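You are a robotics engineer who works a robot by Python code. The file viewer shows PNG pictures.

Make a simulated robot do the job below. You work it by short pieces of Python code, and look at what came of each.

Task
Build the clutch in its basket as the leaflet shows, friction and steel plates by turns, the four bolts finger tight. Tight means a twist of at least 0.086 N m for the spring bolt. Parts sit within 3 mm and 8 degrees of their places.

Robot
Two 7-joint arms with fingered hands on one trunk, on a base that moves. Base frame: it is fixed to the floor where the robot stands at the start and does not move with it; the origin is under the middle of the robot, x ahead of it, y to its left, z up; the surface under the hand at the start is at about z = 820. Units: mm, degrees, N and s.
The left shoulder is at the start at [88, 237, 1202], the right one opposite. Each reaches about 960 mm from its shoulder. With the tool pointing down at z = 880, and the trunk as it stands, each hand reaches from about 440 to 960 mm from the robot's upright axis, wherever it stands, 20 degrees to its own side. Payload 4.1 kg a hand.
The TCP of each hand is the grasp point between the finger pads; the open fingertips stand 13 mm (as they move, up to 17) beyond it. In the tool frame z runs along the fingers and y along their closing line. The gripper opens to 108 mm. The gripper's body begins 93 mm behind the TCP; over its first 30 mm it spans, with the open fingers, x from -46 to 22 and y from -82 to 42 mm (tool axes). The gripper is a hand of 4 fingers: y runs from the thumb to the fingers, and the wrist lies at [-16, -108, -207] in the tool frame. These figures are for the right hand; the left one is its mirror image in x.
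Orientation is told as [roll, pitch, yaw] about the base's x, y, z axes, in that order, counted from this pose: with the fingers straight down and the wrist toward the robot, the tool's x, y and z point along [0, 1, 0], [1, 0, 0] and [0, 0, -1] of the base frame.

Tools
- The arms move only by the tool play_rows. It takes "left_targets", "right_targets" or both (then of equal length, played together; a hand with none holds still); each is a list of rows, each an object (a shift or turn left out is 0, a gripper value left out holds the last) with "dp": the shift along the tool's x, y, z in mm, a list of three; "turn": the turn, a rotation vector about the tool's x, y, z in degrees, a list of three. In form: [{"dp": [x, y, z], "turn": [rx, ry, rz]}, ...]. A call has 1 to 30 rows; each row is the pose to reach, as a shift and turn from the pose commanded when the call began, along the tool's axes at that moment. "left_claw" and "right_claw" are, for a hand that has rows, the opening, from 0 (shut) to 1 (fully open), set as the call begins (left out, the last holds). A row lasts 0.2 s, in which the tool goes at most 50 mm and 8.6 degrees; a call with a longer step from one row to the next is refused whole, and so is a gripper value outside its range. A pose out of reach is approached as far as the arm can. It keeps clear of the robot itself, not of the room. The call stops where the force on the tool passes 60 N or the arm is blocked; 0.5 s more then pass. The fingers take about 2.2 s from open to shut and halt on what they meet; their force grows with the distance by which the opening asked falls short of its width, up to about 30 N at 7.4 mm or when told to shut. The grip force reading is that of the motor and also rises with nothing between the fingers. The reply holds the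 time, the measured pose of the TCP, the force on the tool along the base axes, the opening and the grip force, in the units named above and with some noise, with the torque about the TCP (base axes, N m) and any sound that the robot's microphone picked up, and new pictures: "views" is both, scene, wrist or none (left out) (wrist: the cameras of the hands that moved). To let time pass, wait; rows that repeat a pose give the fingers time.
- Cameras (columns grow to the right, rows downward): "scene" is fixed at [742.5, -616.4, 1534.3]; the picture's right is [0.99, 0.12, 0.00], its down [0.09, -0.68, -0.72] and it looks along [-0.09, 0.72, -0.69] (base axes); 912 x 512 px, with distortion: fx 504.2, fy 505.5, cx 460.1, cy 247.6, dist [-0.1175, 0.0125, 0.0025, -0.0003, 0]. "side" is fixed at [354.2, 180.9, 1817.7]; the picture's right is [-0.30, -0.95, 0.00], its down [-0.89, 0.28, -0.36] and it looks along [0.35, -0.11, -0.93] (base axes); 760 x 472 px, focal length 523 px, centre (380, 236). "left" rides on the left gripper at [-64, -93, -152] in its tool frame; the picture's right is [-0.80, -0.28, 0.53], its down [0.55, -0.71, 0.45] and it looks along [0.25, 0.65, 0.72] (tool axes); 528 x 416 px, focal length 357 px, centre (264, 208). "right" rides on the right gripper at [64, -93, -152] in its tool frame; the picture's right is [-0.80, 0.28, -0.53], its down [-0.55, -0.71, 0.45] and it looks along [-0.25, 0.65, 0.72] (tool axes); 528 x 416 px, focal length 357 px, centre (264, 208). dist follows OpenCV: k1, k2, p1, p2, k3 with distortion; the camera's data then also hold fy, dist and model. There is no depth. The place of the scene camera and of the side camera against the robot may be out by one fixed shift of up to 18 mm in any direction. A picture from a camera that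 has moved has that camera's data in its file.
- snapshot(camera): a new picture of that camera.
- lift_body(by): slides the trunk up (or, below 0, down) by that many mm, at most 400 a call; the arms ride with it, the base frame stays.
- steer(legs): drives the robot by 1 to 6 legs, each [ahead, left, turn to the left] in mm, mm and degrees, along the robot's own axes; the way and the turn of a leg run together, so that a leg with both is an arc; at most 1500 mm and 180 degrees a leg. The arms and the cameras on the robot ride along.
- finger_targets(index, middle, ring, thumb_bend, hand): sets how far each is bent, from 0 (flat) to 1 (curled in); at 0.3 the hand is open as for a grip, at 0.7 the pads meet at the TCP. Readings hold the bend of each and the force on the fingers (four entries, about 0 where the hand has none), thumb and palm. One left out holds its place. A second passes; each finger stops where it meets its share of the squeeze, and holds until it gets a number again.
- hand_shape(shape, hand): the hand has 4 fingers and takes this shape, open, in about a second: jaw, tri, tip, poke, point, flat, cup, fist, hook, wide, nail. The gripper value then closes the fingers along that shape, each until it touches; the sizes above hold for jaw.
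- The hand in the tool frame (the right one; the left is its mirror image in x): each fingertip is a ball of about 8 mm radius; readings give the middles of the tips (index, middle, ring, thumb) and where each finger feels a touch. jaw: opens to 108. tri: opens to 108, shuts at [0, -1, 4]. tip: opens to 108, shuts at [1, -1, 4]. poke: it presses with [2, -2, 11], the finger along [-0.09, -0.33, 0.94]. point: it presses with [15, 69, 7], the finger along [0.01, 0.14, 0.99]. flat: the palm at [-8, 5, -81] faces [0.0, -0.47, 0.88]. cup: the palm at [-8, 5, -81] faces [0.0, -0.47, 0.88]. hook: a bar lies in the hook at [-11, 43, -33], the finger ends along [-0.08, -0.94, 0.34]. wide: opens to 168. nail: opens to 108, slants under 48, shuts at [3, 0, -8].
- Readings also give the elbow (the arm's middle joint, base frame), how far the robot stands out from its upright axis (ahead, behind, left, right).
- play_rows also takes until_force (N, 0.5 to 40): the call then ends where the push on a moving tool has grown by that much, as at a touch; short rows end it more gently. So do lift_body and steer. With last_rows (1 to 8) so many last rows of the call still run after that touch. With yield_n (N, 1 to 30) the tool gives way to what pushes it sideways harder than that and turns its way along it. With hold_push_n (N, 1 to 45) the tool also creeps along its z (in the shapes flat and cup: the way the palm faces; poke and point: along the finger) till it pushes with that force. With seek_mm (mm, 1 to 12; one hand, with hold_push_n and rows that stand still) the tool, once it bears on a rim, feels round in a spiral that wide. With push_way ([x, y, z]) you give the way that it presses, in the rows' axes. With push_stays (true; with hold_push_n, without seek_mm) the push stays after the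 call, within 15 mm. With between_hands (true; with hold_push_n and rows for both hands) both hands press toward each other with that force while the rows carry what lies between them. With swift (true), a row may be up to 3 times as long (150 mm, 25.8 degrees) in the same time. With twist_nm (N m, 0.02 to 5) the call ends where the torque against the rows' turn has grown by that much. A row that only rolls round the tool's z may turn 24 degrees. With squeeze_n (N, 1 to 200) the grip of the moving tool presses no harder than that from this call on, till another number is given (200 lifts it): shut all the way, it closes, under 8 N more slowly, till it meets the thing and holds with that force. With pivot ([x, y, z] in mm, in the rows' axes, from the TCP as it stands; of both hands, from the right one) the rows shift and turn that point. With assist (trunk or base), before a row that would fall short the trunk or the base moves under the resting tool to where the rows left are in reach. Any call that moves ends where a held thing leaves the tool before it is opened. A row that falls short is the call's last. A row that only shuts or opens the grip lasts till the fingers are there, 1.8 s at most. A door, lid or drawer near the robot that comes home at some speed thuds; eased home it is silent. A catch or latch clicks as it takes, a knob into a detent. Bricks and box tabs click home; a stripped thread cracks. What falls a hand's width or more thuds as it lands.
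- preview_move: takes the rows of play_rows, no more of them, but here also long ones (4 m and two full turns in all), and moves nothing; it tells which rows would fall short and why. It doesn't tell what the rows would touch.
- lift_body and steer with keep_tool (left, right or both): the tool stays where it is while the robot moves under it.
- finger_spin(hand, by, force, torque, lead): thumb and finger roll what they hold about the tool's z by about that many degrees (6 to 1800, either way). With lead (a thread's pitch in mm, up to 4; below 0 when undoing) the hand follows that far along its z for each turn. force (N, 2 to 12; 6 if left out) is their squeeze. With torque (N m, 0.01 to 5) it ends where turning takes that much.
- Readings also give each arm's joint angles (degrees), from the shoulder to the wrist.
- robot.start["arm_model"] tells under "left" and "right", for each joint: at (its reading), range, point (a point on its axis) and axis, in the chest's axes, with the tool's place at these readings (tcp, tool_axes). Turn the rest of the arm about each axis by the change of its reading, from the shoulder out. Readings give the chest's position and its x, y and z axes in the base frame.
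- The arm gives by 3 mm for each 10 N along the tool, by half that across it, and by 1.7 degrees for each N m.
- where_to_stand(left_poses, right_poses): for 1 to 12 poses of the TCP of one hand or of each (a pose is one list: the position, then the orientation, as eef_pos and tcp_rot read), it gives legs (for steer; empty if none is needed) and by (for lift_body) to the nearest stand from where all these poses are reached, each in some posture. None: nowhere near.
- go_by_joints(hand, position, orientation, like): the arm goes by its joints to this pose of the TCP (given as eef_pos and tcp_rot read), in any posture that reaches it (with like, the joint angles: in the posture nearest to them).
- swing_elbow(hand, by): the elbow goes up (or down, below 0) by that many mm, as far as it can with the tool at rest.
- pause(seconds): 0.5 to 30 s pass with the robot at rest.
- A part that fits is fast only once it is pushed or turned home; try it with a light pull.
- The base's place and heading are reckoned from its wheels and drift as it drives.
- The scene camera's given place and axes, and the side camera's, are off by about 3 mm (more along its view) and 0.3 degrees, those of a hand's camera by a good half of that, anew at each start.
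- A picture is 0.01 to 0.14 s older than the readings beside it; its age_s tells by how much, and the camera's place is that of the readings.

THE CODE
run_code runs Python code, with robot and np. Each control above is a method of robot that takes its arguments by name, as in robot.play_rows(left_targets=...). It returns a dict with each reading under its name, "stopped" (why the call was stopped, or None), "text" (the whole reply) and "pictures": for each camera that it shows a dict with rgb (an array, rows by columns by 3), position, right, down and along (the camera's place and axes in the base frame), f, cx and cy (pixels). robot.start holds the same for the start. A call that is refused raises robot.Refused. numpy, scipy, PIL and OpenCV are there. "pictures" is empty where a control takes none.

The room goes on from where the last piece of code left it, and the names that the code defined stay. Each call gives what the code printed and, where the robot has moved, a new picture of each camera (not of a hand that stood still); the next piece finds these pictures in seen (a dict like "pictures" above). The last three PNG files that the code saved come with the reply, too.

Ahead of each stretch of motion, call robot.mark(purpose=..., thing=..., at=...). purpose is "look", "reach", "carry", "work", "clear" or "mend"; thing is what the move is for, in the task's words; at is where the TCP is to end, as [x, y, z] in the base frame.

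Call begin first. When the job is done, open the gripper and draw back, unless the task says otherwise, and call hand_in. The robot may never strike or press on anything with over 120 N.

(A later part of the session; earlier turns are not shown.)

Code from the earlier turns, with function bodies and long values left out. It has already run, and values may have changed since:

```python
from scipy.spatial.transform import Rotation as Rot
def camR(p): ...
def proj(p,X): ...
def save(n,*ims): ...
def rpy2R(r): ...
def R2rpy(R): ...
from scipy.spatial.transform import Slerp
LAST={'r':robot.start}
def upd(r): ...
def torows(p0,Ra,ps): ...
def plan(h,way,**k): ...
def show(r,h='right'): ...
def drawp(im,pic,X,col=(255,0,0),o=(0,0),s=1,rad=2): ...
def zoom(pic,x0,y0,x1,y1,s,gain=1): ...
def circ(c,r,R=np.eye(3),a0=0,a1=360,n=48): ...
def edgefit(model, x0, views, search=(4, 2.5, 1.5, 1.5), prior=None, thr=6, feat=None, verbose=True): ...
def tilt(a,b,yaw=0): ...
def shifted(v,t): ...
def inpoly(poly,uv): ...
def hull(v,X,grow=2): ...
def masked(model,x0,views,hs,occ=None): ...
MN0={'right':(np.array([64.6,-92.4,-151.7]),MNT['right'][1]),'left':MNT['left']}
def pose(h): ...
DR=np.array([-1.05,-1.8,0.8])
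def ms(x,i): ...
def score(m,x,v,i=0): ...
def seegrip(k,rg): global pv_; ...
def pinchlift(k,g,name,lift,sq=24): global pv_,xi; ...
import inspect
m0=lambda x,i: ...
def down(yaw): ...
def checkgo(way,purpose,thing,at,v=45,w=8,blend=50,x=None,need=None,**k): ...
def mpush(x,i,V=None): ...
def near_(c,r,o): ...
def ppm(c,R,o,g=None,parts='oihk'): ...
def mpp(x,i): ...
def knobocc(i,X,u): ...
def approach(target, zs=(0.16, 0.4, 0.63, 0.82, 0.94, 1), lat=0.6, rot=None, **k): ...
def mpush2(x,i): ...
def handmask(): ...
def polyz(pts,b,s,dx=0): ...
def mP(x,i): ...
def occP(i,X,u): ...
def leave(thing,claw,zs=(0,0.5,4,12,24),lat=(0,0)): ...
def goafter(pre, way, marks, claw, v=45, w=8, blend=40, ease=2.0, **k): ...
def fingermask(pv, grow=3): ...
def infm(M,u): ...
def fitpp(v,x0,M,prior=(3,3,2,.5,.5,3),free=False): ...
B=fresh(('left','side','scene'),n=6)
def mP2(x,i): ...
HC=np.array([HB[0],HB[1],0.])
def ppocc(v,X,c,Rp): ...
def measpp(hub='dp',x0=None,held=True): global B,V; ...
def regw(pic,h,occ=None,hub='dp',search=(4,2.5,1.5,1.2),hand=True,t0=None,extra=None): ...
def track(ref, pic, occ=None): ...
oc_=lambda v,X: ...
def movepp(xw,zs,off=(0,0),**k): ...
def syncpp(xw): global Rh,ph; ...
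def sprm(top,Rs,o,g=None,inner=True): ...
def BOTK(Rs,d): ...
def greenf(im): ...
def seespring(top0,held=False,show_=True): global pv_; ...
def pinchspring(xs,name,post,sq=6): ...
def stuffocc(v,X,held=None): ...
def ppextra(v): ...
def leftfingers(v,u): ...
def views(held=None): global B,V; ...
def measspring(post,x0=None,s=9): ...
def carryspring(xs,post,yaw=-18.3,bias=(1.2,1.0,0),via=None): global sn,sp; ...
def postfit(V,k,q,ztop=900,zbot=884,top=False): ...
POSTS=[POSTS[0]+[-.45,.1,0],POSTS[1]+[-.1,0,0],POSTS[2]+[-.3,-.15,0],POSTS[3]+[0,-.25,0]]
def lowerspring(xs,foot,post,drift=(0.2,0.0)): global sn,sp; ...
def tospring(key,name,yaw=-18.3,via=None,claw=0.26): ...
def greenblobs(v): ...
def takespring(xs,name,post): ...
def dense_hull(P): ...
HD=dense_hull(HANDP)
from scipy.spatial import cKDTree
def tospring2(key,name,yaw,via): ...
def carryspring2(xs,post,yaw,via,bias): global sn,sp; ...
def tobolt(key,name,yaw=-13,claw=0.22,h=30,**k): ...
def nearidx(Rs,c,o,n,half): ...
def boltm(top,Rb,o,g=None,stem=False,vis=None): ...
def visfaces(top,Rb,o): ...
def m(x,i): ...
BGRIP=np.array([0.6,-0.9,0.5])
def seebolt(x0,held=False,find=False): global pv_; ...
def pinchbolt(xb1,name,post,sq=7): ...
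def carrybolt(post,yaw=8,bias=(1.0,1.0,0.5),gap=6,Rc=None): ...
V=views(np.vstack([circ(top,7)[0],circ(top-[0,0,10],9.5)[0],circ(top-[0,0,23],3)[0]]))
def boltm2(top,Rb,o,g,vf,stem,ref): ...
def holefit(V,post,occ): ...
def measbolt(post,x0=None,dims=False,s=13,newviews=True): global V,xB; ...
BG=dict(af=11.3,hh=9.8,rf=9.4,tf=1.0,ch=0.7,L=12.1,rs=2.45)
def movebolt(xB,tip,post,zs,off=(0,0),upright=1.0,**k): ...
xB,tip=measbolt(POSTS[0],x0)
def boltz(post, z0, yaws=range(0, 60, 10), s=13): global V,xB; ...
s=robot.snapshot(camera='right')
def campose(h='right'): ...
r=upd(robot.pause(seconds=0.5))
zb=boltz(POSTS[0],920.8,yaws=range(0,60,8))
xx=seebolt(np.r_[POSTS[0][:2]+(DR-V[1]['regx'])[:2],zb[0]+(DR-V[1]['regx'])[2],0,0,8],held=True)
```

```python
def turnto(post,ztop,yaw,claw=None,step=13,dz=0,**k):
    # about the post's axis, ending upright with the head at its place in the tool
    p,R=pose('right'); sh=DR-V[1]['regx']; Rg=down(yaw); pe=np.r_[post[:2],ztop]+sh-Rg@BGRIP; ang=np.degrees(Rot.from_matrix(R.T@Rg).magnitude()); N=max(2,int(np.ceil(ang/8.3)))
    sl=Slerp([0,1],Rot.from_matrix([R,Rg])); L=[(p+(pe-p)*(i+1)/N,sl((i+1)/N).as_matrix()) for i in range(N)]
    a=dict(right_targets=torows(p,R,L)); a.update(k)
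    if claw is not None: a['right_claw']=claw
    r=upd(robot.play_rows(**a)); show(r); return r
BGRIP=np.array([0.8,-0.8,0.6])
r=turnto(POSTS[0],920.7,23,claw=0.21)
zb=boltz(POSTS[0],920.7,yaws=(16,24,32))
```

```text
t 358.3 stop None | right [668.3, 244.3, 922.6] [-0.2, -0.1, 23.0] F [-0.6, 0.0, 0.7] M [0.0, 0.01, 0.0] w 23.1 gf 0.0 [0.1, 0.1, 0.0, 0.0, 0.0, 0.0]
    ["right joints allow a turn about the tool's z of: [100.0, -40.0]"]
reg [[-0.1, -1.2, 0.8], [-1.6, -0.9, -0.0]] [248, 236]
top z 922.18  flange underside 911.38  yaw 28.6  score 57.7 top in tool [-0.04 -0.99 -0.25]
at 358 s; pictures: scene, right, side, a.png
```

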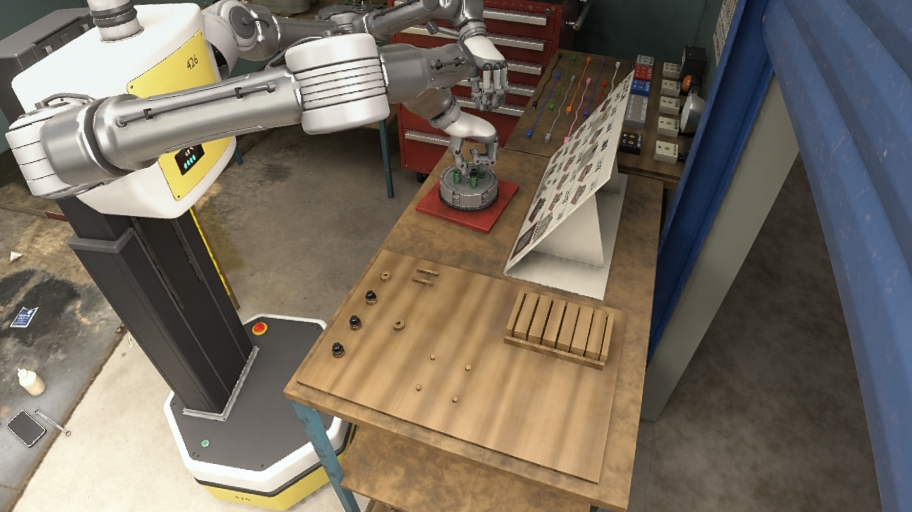

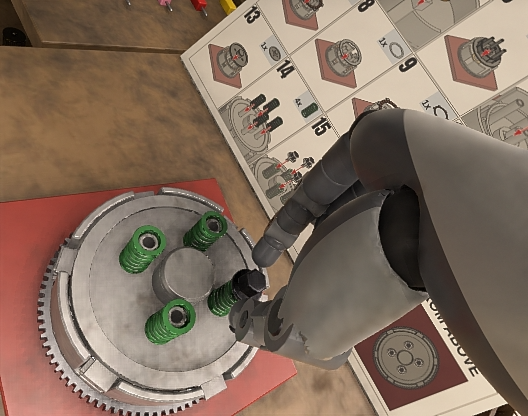

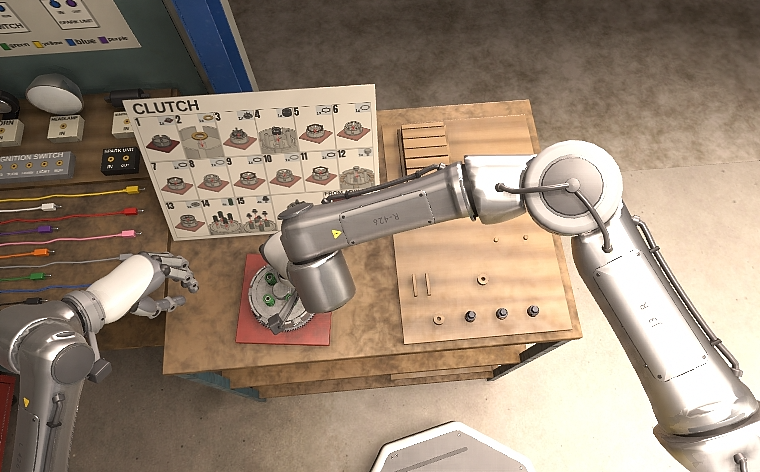

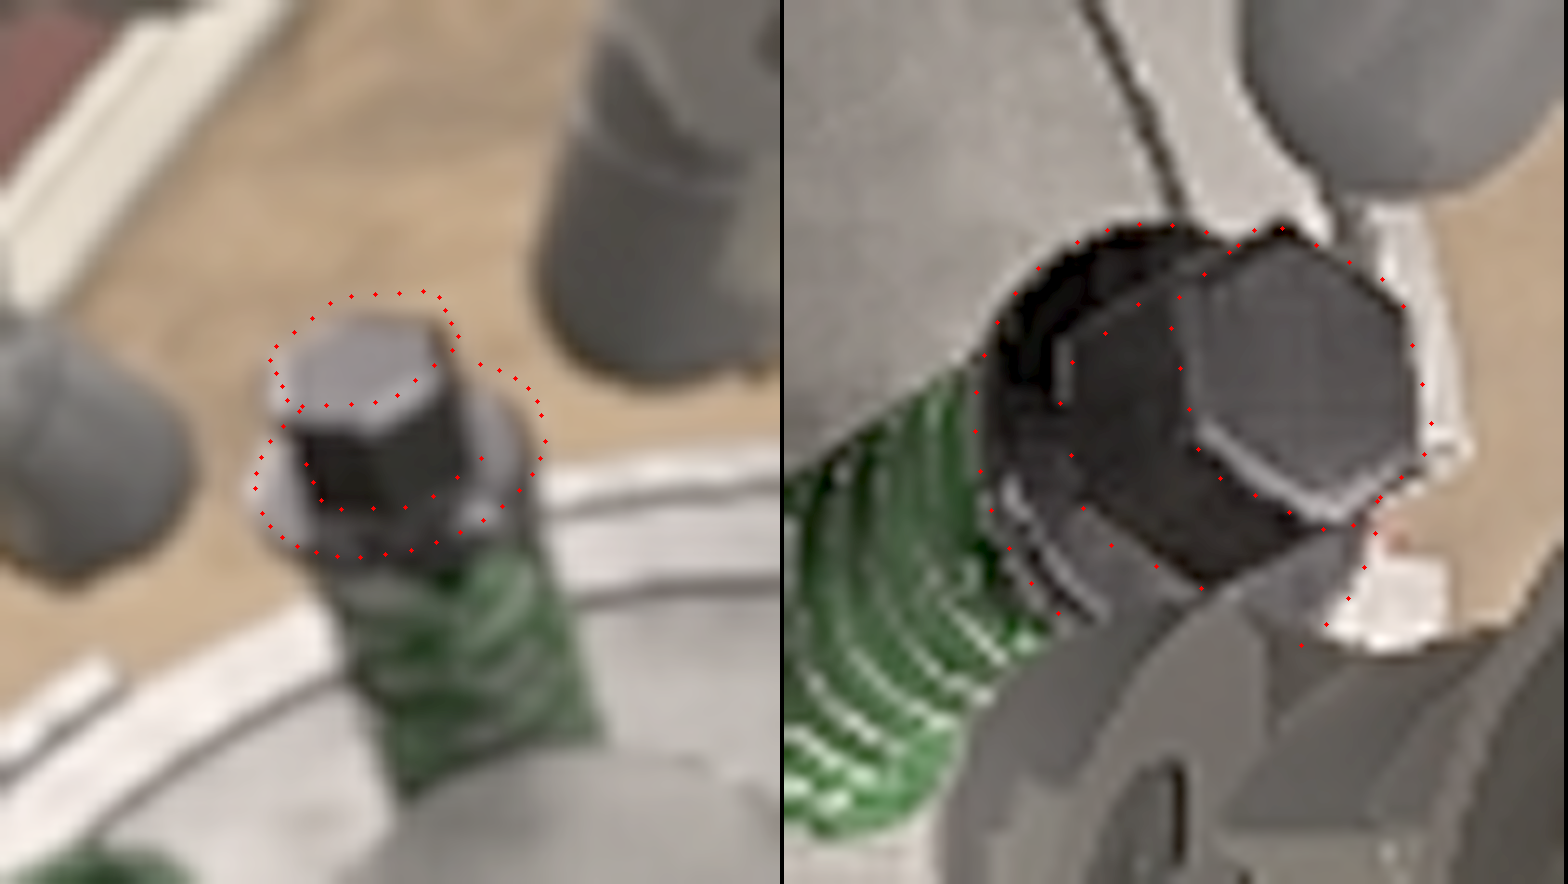

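```python
def boltz(post,z0,yaws=range(0,60,10),s=13,newviews=True,dzs=(-1.5,0,1.5)):
    global V,xB
    top=np.r_[post[:2],z0]
    if newviews: V=views(np.vstack([circ(top,7)[0],circ(top-[0,0,10],9.5)[0],circ(top-[0,0,15],3)[0]]))
    p,R=pose('right'); FM=fingermask(B['right'],0); best=None
    th=p-DR+V[1]['regx']+R@np.array(LAST['r']['right_fingertips'][3]); ix=p-DR+V[1]['regx']+R@np.array(LAST['r']['right_fingertips'][0])
    def oc(i,X,u):
        if i==1: return infm(FM[1:],u)|(infm(FM[:1],u)&(X[:,2]<z0-3))
        b=inpoly(hull(V[0],np.vstack([circ(th+R@[0,-1,5],7.5,R)[0],circ(th+R@[0,-5,-12],9,R)[0]]),0),u)
        return b|inpoly(hull(V[0],np.vstack([circ(ix+R@[0,1,4],5,R)[0],circ(ix+R@[0,3,-2],6,R)[0]]),0),u)&(X[:,2]<z0-3)
    o=V[1]['position']; d=top-o; d/=-d[2]
    for yw in yaws:
        for dz in dzs:
          for along in (0,1):
            x0=np.r_[top-d*dz if along else top+[0,0,dz],yw]; ref=(x0[:3].copy(),tilt(0,0,yw)); vf=[visfaces(*ref,v['position']) for v in V]
            m=lambda x,i,vf=vf,ref=ref:boltm2(x[:3],tilt(0,0,x[3]),V[i]['position'],BG,vf[i],False,ref)
            mm=masked(m,x0,V,['x','x'],oc); x=edgefit(mm,x0,V,search=(2.5,1.5,1.2),prior=(1,1,3,8),verbose=False); sc_=score(mm,x,V[0],0)+score(mm,x,V[1],1)
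            if best is None or sc_>best[0]: best=(sc_,x,mm)
    sc_,x,mm=best; print('top z %.2f  flange underside %.2f  yaw %.1f  score %.1f'%(x[2],x[2]-10.8,x[3]%60,sc_),'off',(x[:2]-post[:2]).round(2),'top in tool',(R.T@(x[:3]-(p-DR+V[1]['regx']))).round(2))
    ims=[]
    for i,v in enumerate(V):
        u=proj(v,np.array([np.r_[post[:2],x[2]-10]]))[0].round().astype(int); b=(u[0]-30,u[1]-34,u[0]+30,u[1]+34); im=zoom(v,*b,s,1.6)
        drawp(im,v,mm(x,i)[0],(255,0,0),b[:2],s,2); drawp(im,v,v['regpts'],(0,255,255),b[:2],s,2); ims.append(im)
    save('a.png',*ims); return x
zb=boltz(POSTS[0],920.5,yaws=(22,30),newviews=False)
ims=[]
for v in V:
    u=proj(v,np.array([HC+[0,0,885]]))[0].round().astype(int); b=(max(0,u[0]-100),u[1]-80,min(528,u[0]+100),min(u[1]+90,416)); im=zoom(v,*b,4,1.0); drawp(im,v,v['regpts'],(255,0,0),b[:2],4,1); ims.append(im)
save('b.png',*ims)
```

```text
top z 920.73  flange underside 909.93  yaw 24.3  score 65.8 off [1.08 0.01] top in tool [-0.46  0.01  1.21]
at 358 s; pictures: a.png, b.png
```

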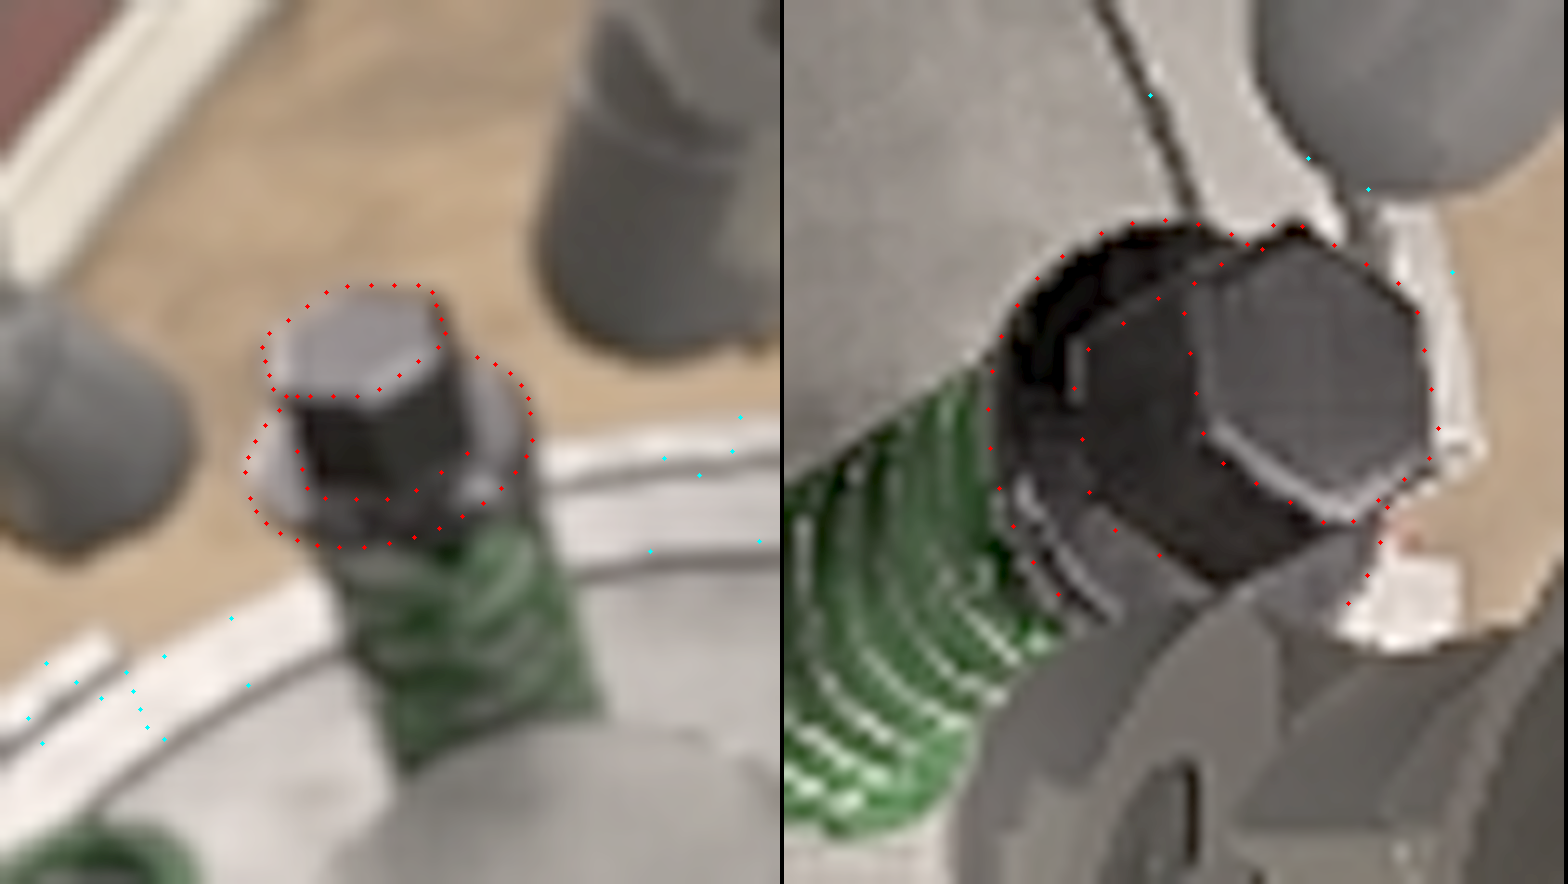

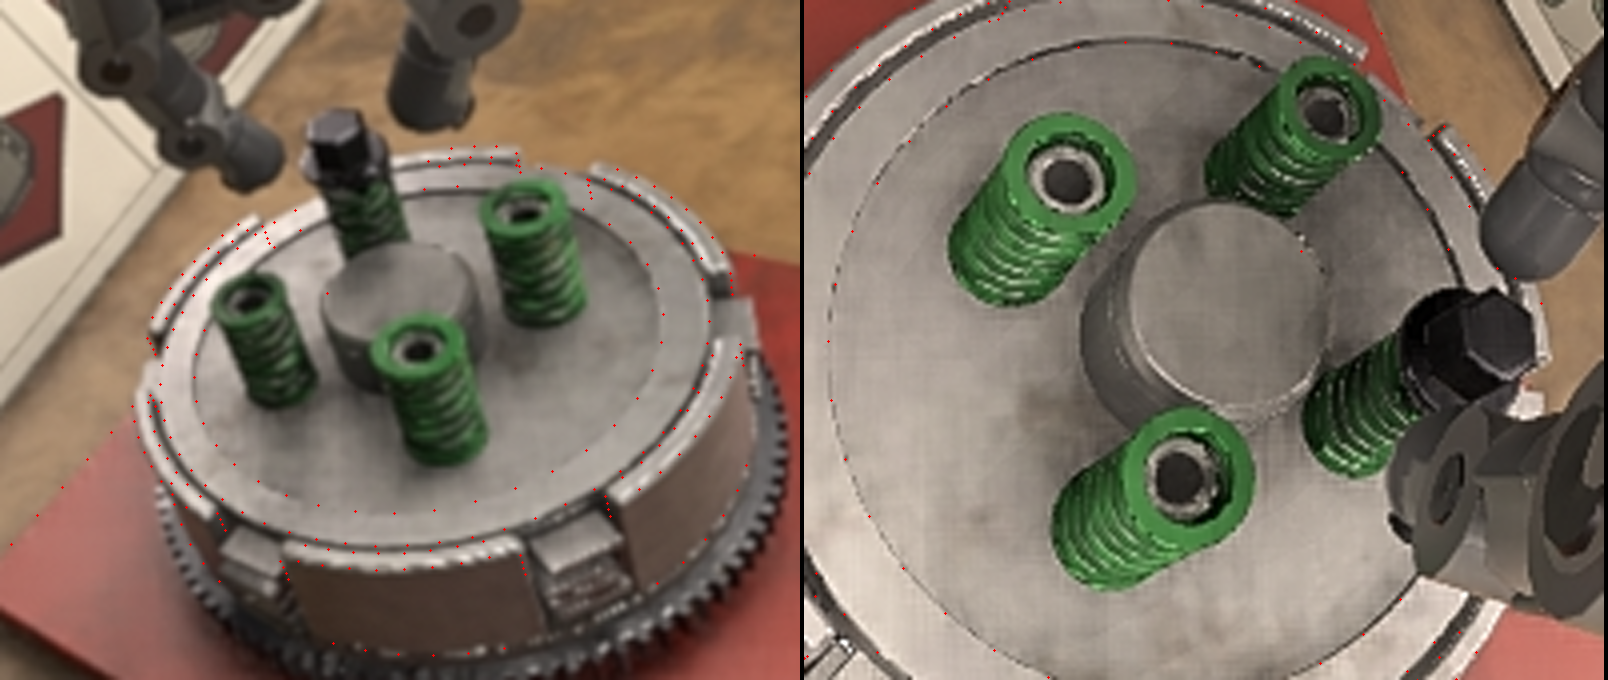

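```python
pA,RA=pose('right'); t0=LAST['r']['t']
r=upd(robot.finger_spin(hand='right',by=360,force=6,lead=1.0)); show(r); print(r['right_fingertips'],'took',r['t']-t0)
p,R=pose('right'); print('moved',(p-pA).round(2))
zb=boltz(POSTS[0],919.7)
```

```text
t 397.7 stop None | right [668.7, 244.7, 922.4] [-0.7, 0.1, -37.8] F [-1.7, -0.7, 0.1] M [0.01, 0.01, 0.02] w 14.0 gf 5.9 [3.5, 0.0, 0.1, 0.1, 5.0, 0.0]
    ['fingers rolled: 360.0', 'strokes: 6']
[[1.6, 12.6, 3.0], [-8.1, -3.2, -61.7], [-27.5, -5.2, -71.1], [0.2, -12.4, 3.5]] took 39.39999999999998
moved [ 0.37  0.45 -0.78]
reg [[-1.1, -2.0, 0.7], [-1.8, -1.9, -0.3]] [246, 260]
top z 919.23  flange underside 908.43  yaw 1.6  score 55.2 off [ 1.68 -0.72] top in tool [-0.05  0.84  1.7 ]
at 398 s; pictures: scene, right, side, a.png
```

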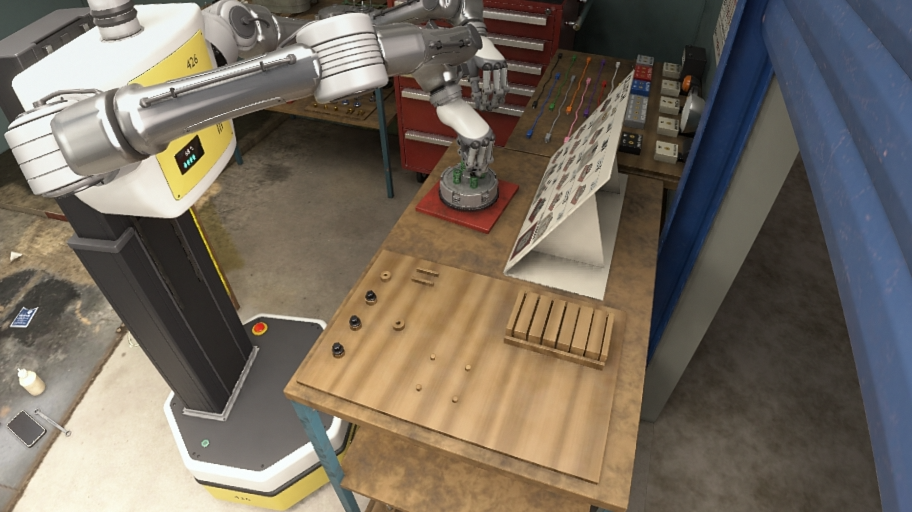

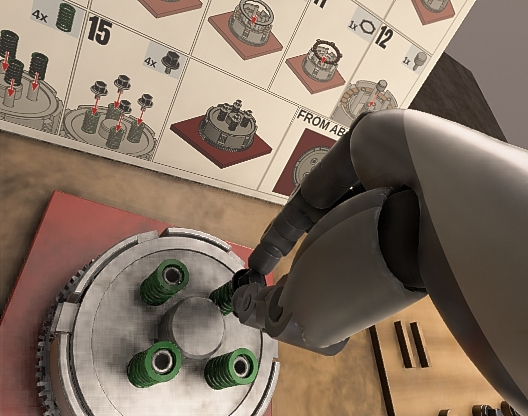

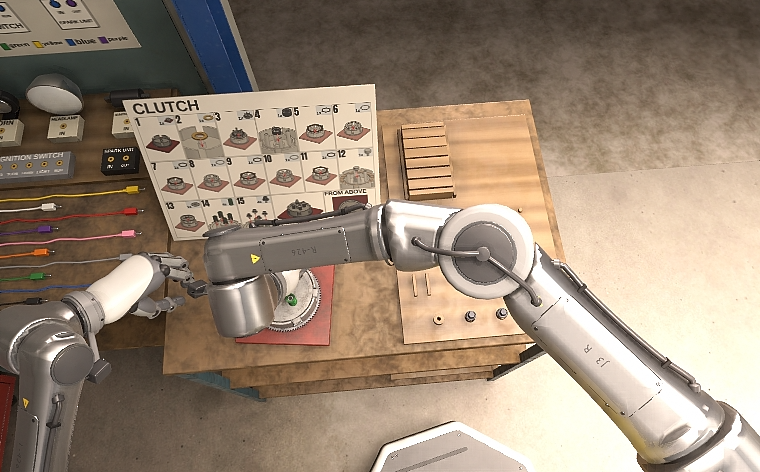

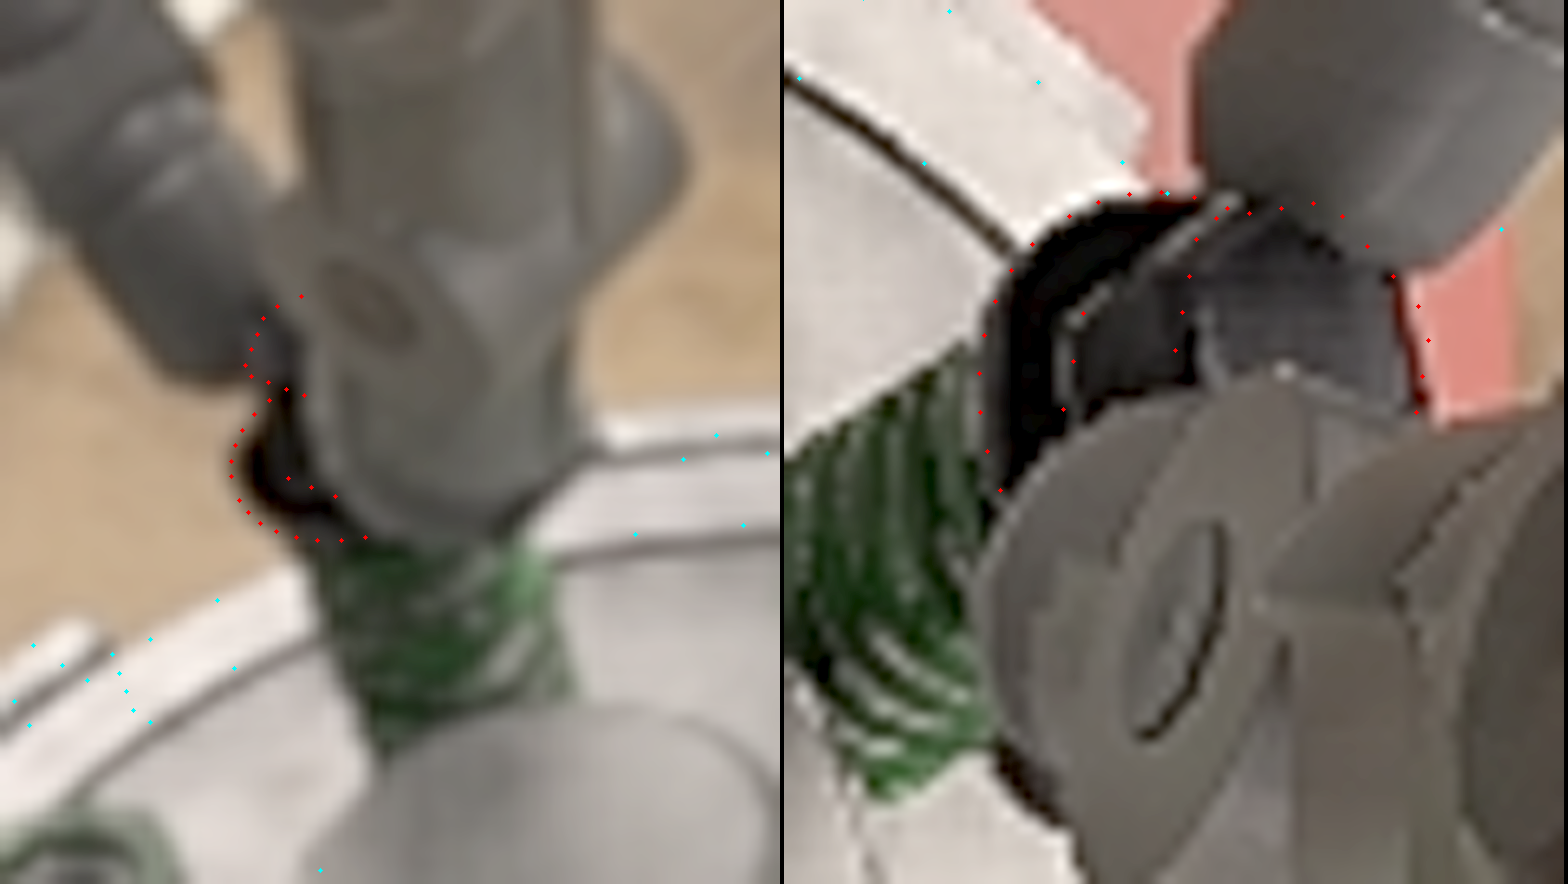

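```python
pl,Rl=pose('left'); print(pl,R2rpy(Rl))
for sh in ([0,0,0],[0,50,0],[-10,70,0],[-10,90,0],[-30,70,-10]):
    LT=cKDTree(pl+sh+(HD*[-1,1,1])@Rl.T); vl=shifted(V[0],np.array(sh,float))
    print(sh,[[round(LT.query(q+[0,0,18]+HD@down(yw).T)[0].min()) for yw in (-20,-45,-65)] for q in POSTS],proj(vl,np.array([q+[0,0,10] for q in POSTS])).round().tolist())
p,R=pose('right')
for q in POSTS:
    ps=[(np.r_[q[:2],921]+DR,down(yw)) for yw in (-38,0,30,45,55,62,30,0,-30,-50,-60,-66,-72)]
    print(robot.preview_move(right_targets=torows(p,R,ps))['text'][:700])
```

```text
[670.31878513 413.45941671 982.3110784 ] [ -9.97476495 -14.07776964 -48.45453577]
[0, 0, 0] [[60, 22, 21], [68, 30, 13], [22, 3, 1], [30, 7, 4]] [[389.0, 167.0], [431.0, 175.0], [362.0, 197.0], [404.0, 208.0]]
[0, 50, 0] [[103, 68, 70], [111, 73, 62], [64, 29, 32], [73, 34, 23]] [[402.0, 132.0], [442.0, 136.0], [378.0, 159.0], [418.0, 165.0]]
[-10, 70, 0] [[115, 87, 88], [124, 85, 80], [77, 50, 52], [85, 46, 42]] [[397.0, 121.0], [434.0, 124.0], [374.0, 146.0], [411.0, 151.0]]
[-10, 90, 0] [[133, 107, 108], [141, 103, 100], [94, 70, 70], [102, 63, 61]] [[402.0, 109.0], [438.0, 111.0], [379.0, 133.0], [416.0, 137.0]]
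[-30, 70, -10] [[107, 89, 90], [113, 77, 79], [67, 56, 57], [74, 38, 43]] [[375.0, 115.0], [410.0, 118.0], [351.0, 140.0], [386.0, 144.0]]
every row is in reach
right fingertips at the last pose, as now bent (base frame): [[672.0, 231.0, 919.0], [657.0, 242.0, 984.0], [640.0, 239.0, 993.0], [663.0, 254.0, 919.0]]
every row is in reach
right fingertips at the last pose, as now bent (base frame): [[634.0, 244.0, 919.0], [620.0, 255.0, 984.0], [602.0, 251.0, 993.0], [626.0, 267.0, 919.0]]
right hand would fall short: row 12, 13 (row 12: the arm would meet the robot's body; short by 0.0 mm and 4.0 degrees; the last pose is in reach with the trunk moved by -50.0 mm; with assist the robot looks for a place from which the rows are in reach)
right fingertips at the last pose, as now bent (base frame): [[684.0, 269.0, 919.0], [670.0, 280.0, 984.0], [652.0, 276.0, 993.0], [676.0, 292.0, 919.0]]
right hand would fall short: row 12, 13 (row 12: the arm would meet the robot's body; short by 0.0 mm and 3.0 degrees; another posture of the arm reaches the last pose; with assist the robot looks for a place from which the rows are in reach)
right fingertips at the last pose, as now bent (base frame): [[647.0, 282.0, 919.0], [633.0, 292.0, 984.0], [615.0, 289.0, 993.0], [639.0, 304.0, 919.0]]
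at 398 s; pictures: scene, side
```

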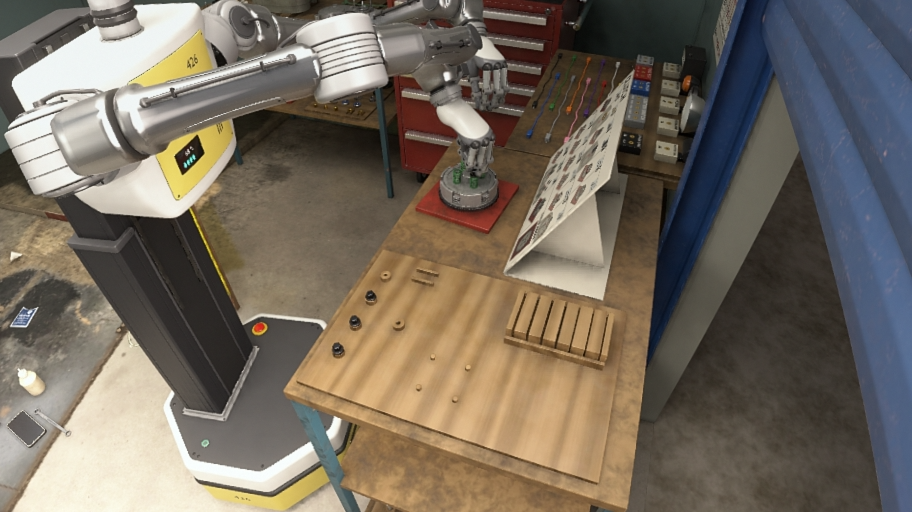

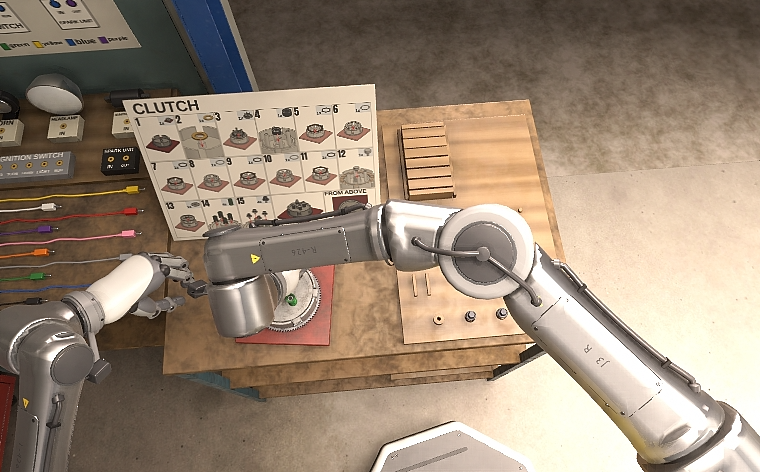

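```python
PIV=[0.7,-0.7,0]
def rollrows(ang,step,d=(0,0,0),pre=1,ease=True):
    N=int(np.ceil(abs(ang)/step))+(1 if ease else 0); w=np.ones(N)
    if ease: w[0]=.5; w[-1]=.5
    f=np.cumsum(w)/w.sum(); piv=np.array(PIV); rows=[{'dp':[0,0,0],'turn':[0,0,0]}]*pre
    for a in f:
        Q=Rot.from_euler('z',ang*a,degrees=True).as_matrix(); rows.append({'dp':(np.array(d)*a+piv-Q@piv).round(3).tolist(),'turn':[0,0,round(float(ang*a),3)]})
    return rows
p,R=pose('right'); rows=rollrows(-(55-R2rpy(R)[2]),18,d=(0,0,0.8)); N=len(rows); print(N)
lrows=plan('left',[(pl+[-10,70,0],Rl)],N=N)
print(robot.preview_move(right_targets=rows,left_targets=lrows)['text'][:200])
r=upd(robot.play_rows(right_targets=rows,left_targets=lrows,right_claw=0.21)); show(r); show(r,'left'); pL=pose('left')[0]
zb=boltz(POSTS[0],919.5)
```

```text
8
every row is in reach
left fingertips at the last pose, as now bent (base frame): [[662.0, 467.0, 983.0], [677.0, 478.0, 979.0], [690.0, 489.0, 981.0], [651.0, 492.0, 976.0]]
right fingertips at the l
t 399.8 stop None | right [670.3, 243.4, 921.6] [-0.2, 0.5, 54.8] F [0.4, 0.1, -1.0] M [-0.01, 0.0, -0.03] w 22.8 gf 0.0 [0.0, 0.0, 0.0, 0.0, 0.0, 0.1]
    ["left joints allow a turn about the tool's z of: [150.0, -180.0]", "right joints allow a turn about the tool's z of: [130.0, 0.0]"]
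t 399.8 stop None | left [660.6, 482.4, 981.8] [-10.0, -14.1, -48.5] F [0.0, -0.1, -0.1] M [0.02, -0.02, 0.02] w 9.8 gf 0.0 [0.1, 0.0, 0.0, 0.0, 0.0, 0.0]
    ["left joints allow a turn about the tool's z of: [150.0, -180.0]", "right joints allow a turn about the tool's z of: [130.0, 0.0]"]
reg [[-0.8, -3.1, -0.3], [-1.8, -1.5, -0.6]] [241, 230]
top z 919.72  flange underside 908.92  yaw 40.3  score 65.7 off [1.3  0.51] top in tool [ 1.19 -0.06  0.19]
at 400 s; pictures: scene, right, left, side, a.png
```

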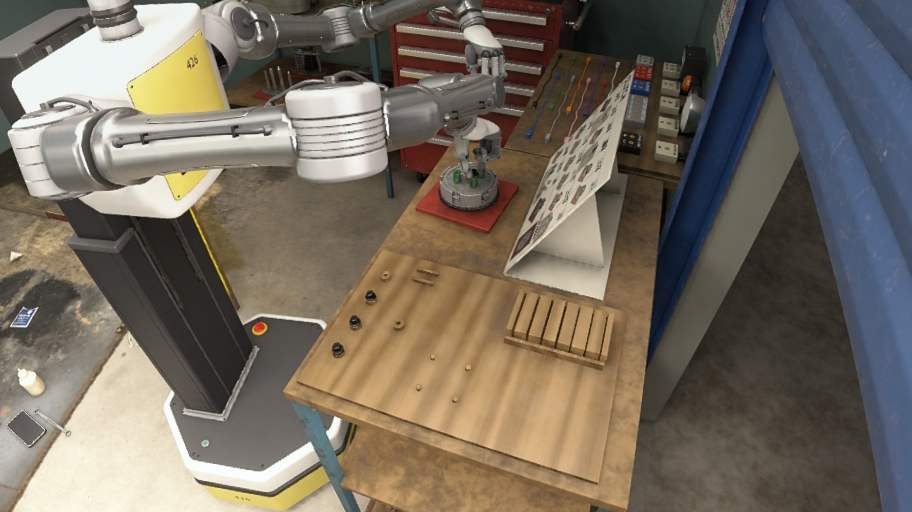

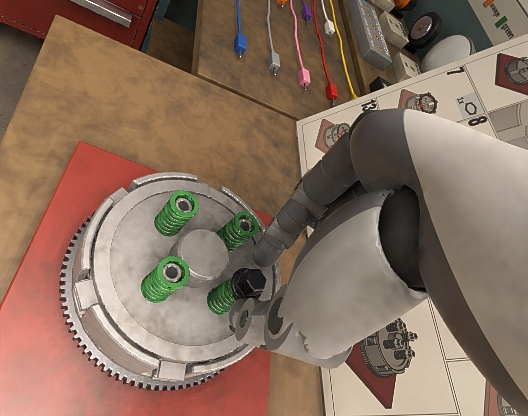

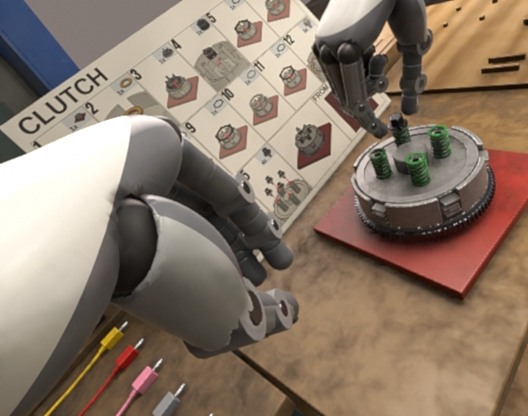

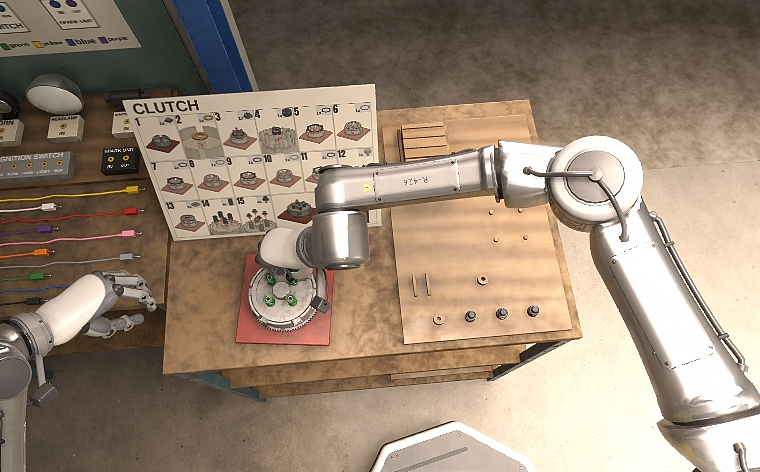

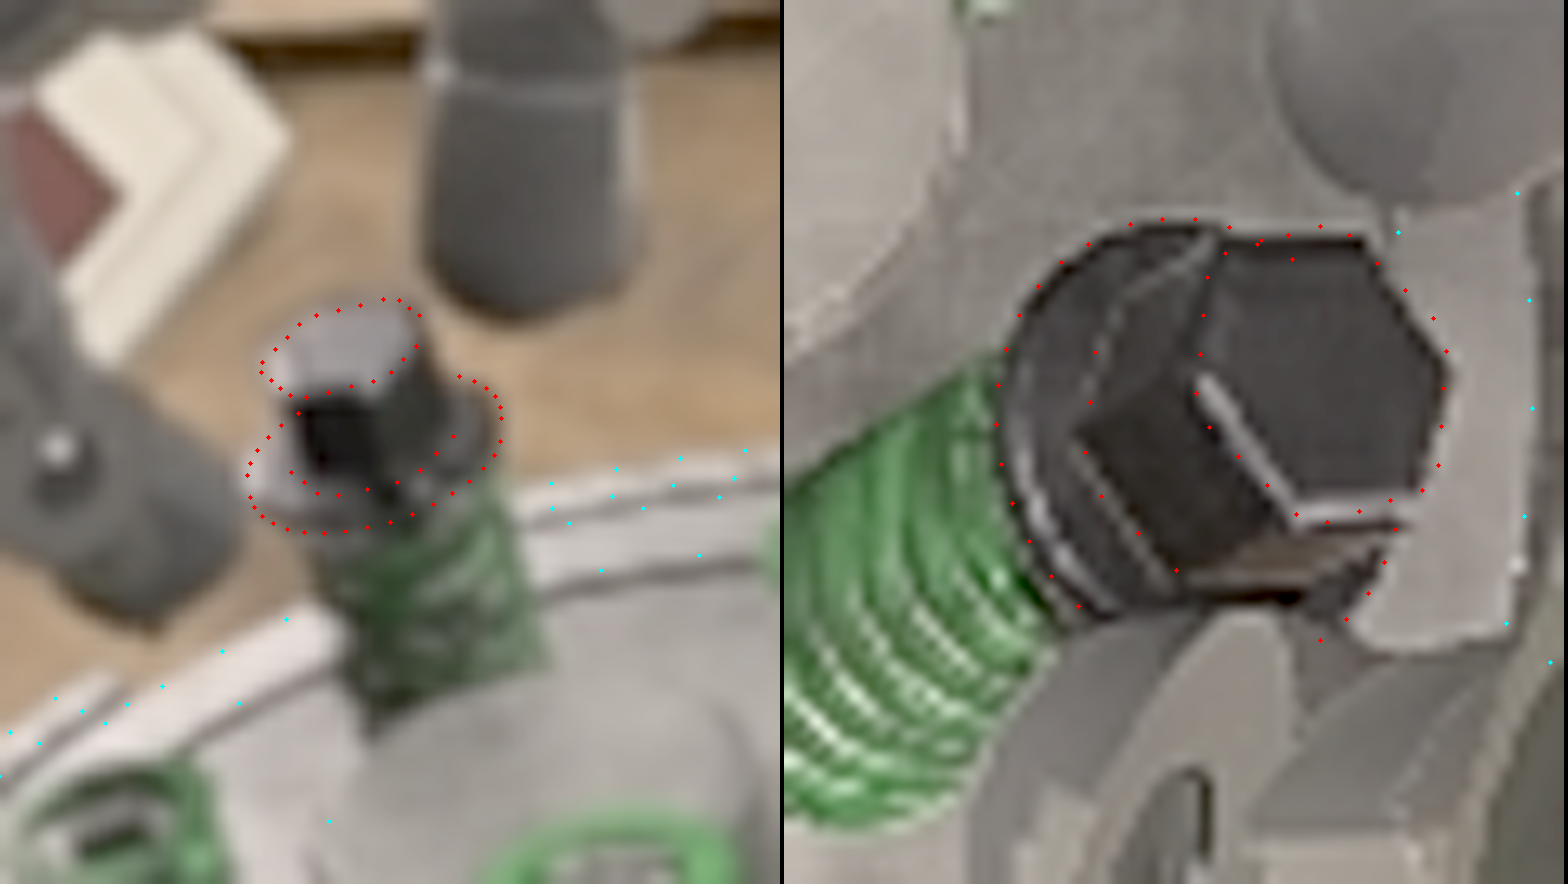

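```python
def brief(r,tag):
    print(tag,'t',r['t'],'stop',(r['stopped'] or '')[:70],r['right_eef_pos'],r['right_tcp_rot'],'F',r['right_contact_force'],'Mz',r['right_moment'][2],'w',r['right_grip_width'],r['right_finger forces'][0],r['right_finger forces'][4],[l for l in r['text'].split('\n') if 'sound' in l or 'heard' in l or 'short' in l])
def stroke(ang=120,pitch=1.0,sq=8,twist=0.07,step=14):
    r=upd(robot.play_rows(right_targets=rollrows(ang,step,d=(0,0,pitch*ang/360),pre=1),right_claw=0.02,squeeze_n=sq,twist_nm=twist)); brief(r,'turn'); return r
def back(to=54,d=(0,0,0),claw=0.19):
    r=upd(robot.play_rows(right_targets=rollrows(-(to-LAST['r']['right_tcp_rot'][2]),20,d=d,pre=1),right_claw=claw)); brief(r,'back'); return r
for i in range(3):
    r=stroke()
    if r['stopped']: print(r['stopped']); break
    back()
zb=boltz(POSTS[0],918.7)
```

```text
turn t 403.2 stop  [670.3, 243.8, 922.2] [-0.3, 0.0, -65.2] F [-0.5, -2.9, 1.7] Mz 0.01 w 9.9 9.0 6.1 []
back t 406.1 stop  [670.1, 246.0, 922.2] [-0.3, 0.2, 54.1] F [0.4, -0.5, 0.8] Mz -0.01 w 19.1 0.0 0.1 []
turn t 409.4 stop  [669.1, 243.5, 921.5] [-0.3, -0.1, -66.1] F [-2.1, -1.1, -0.3] Mz 0.07 w 9.1 6.5 6.8 []
back t 412.7 stop  [671.7, 245.7, 921.9] [0.2, 0.5, 54.3] F [1.0, 0.2, -0.2] Mz 0.01 w 19.8 0.0 0.0 []
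turn t 416.1 stop  [669.1, 243.2, 920.8] [-0.5, 0.0, -65.6] F [-2.3, 0.7, 0.6] Mz -0.01 w 10.5 5.8 7.2 []
back t 419.0 stop  [671.0, 242.9, 921.0] [-0.1, 0.1, 54.0] F [-0.1, 0.9, 0.2] Mz 0.01 w 20.9 0.1 0.0 []
reg [[-0.9, -3.2, -0.4], [-1.6, -1.5, -0.3]] [240, 229]
top z 919.00  flange underside 908.20  yaw 58.0  score 66.6 off [1.45 0.52] top in tool [ 1.99 -0.85  0.47]
at 419 s; pictures: scene, side, a.png
```

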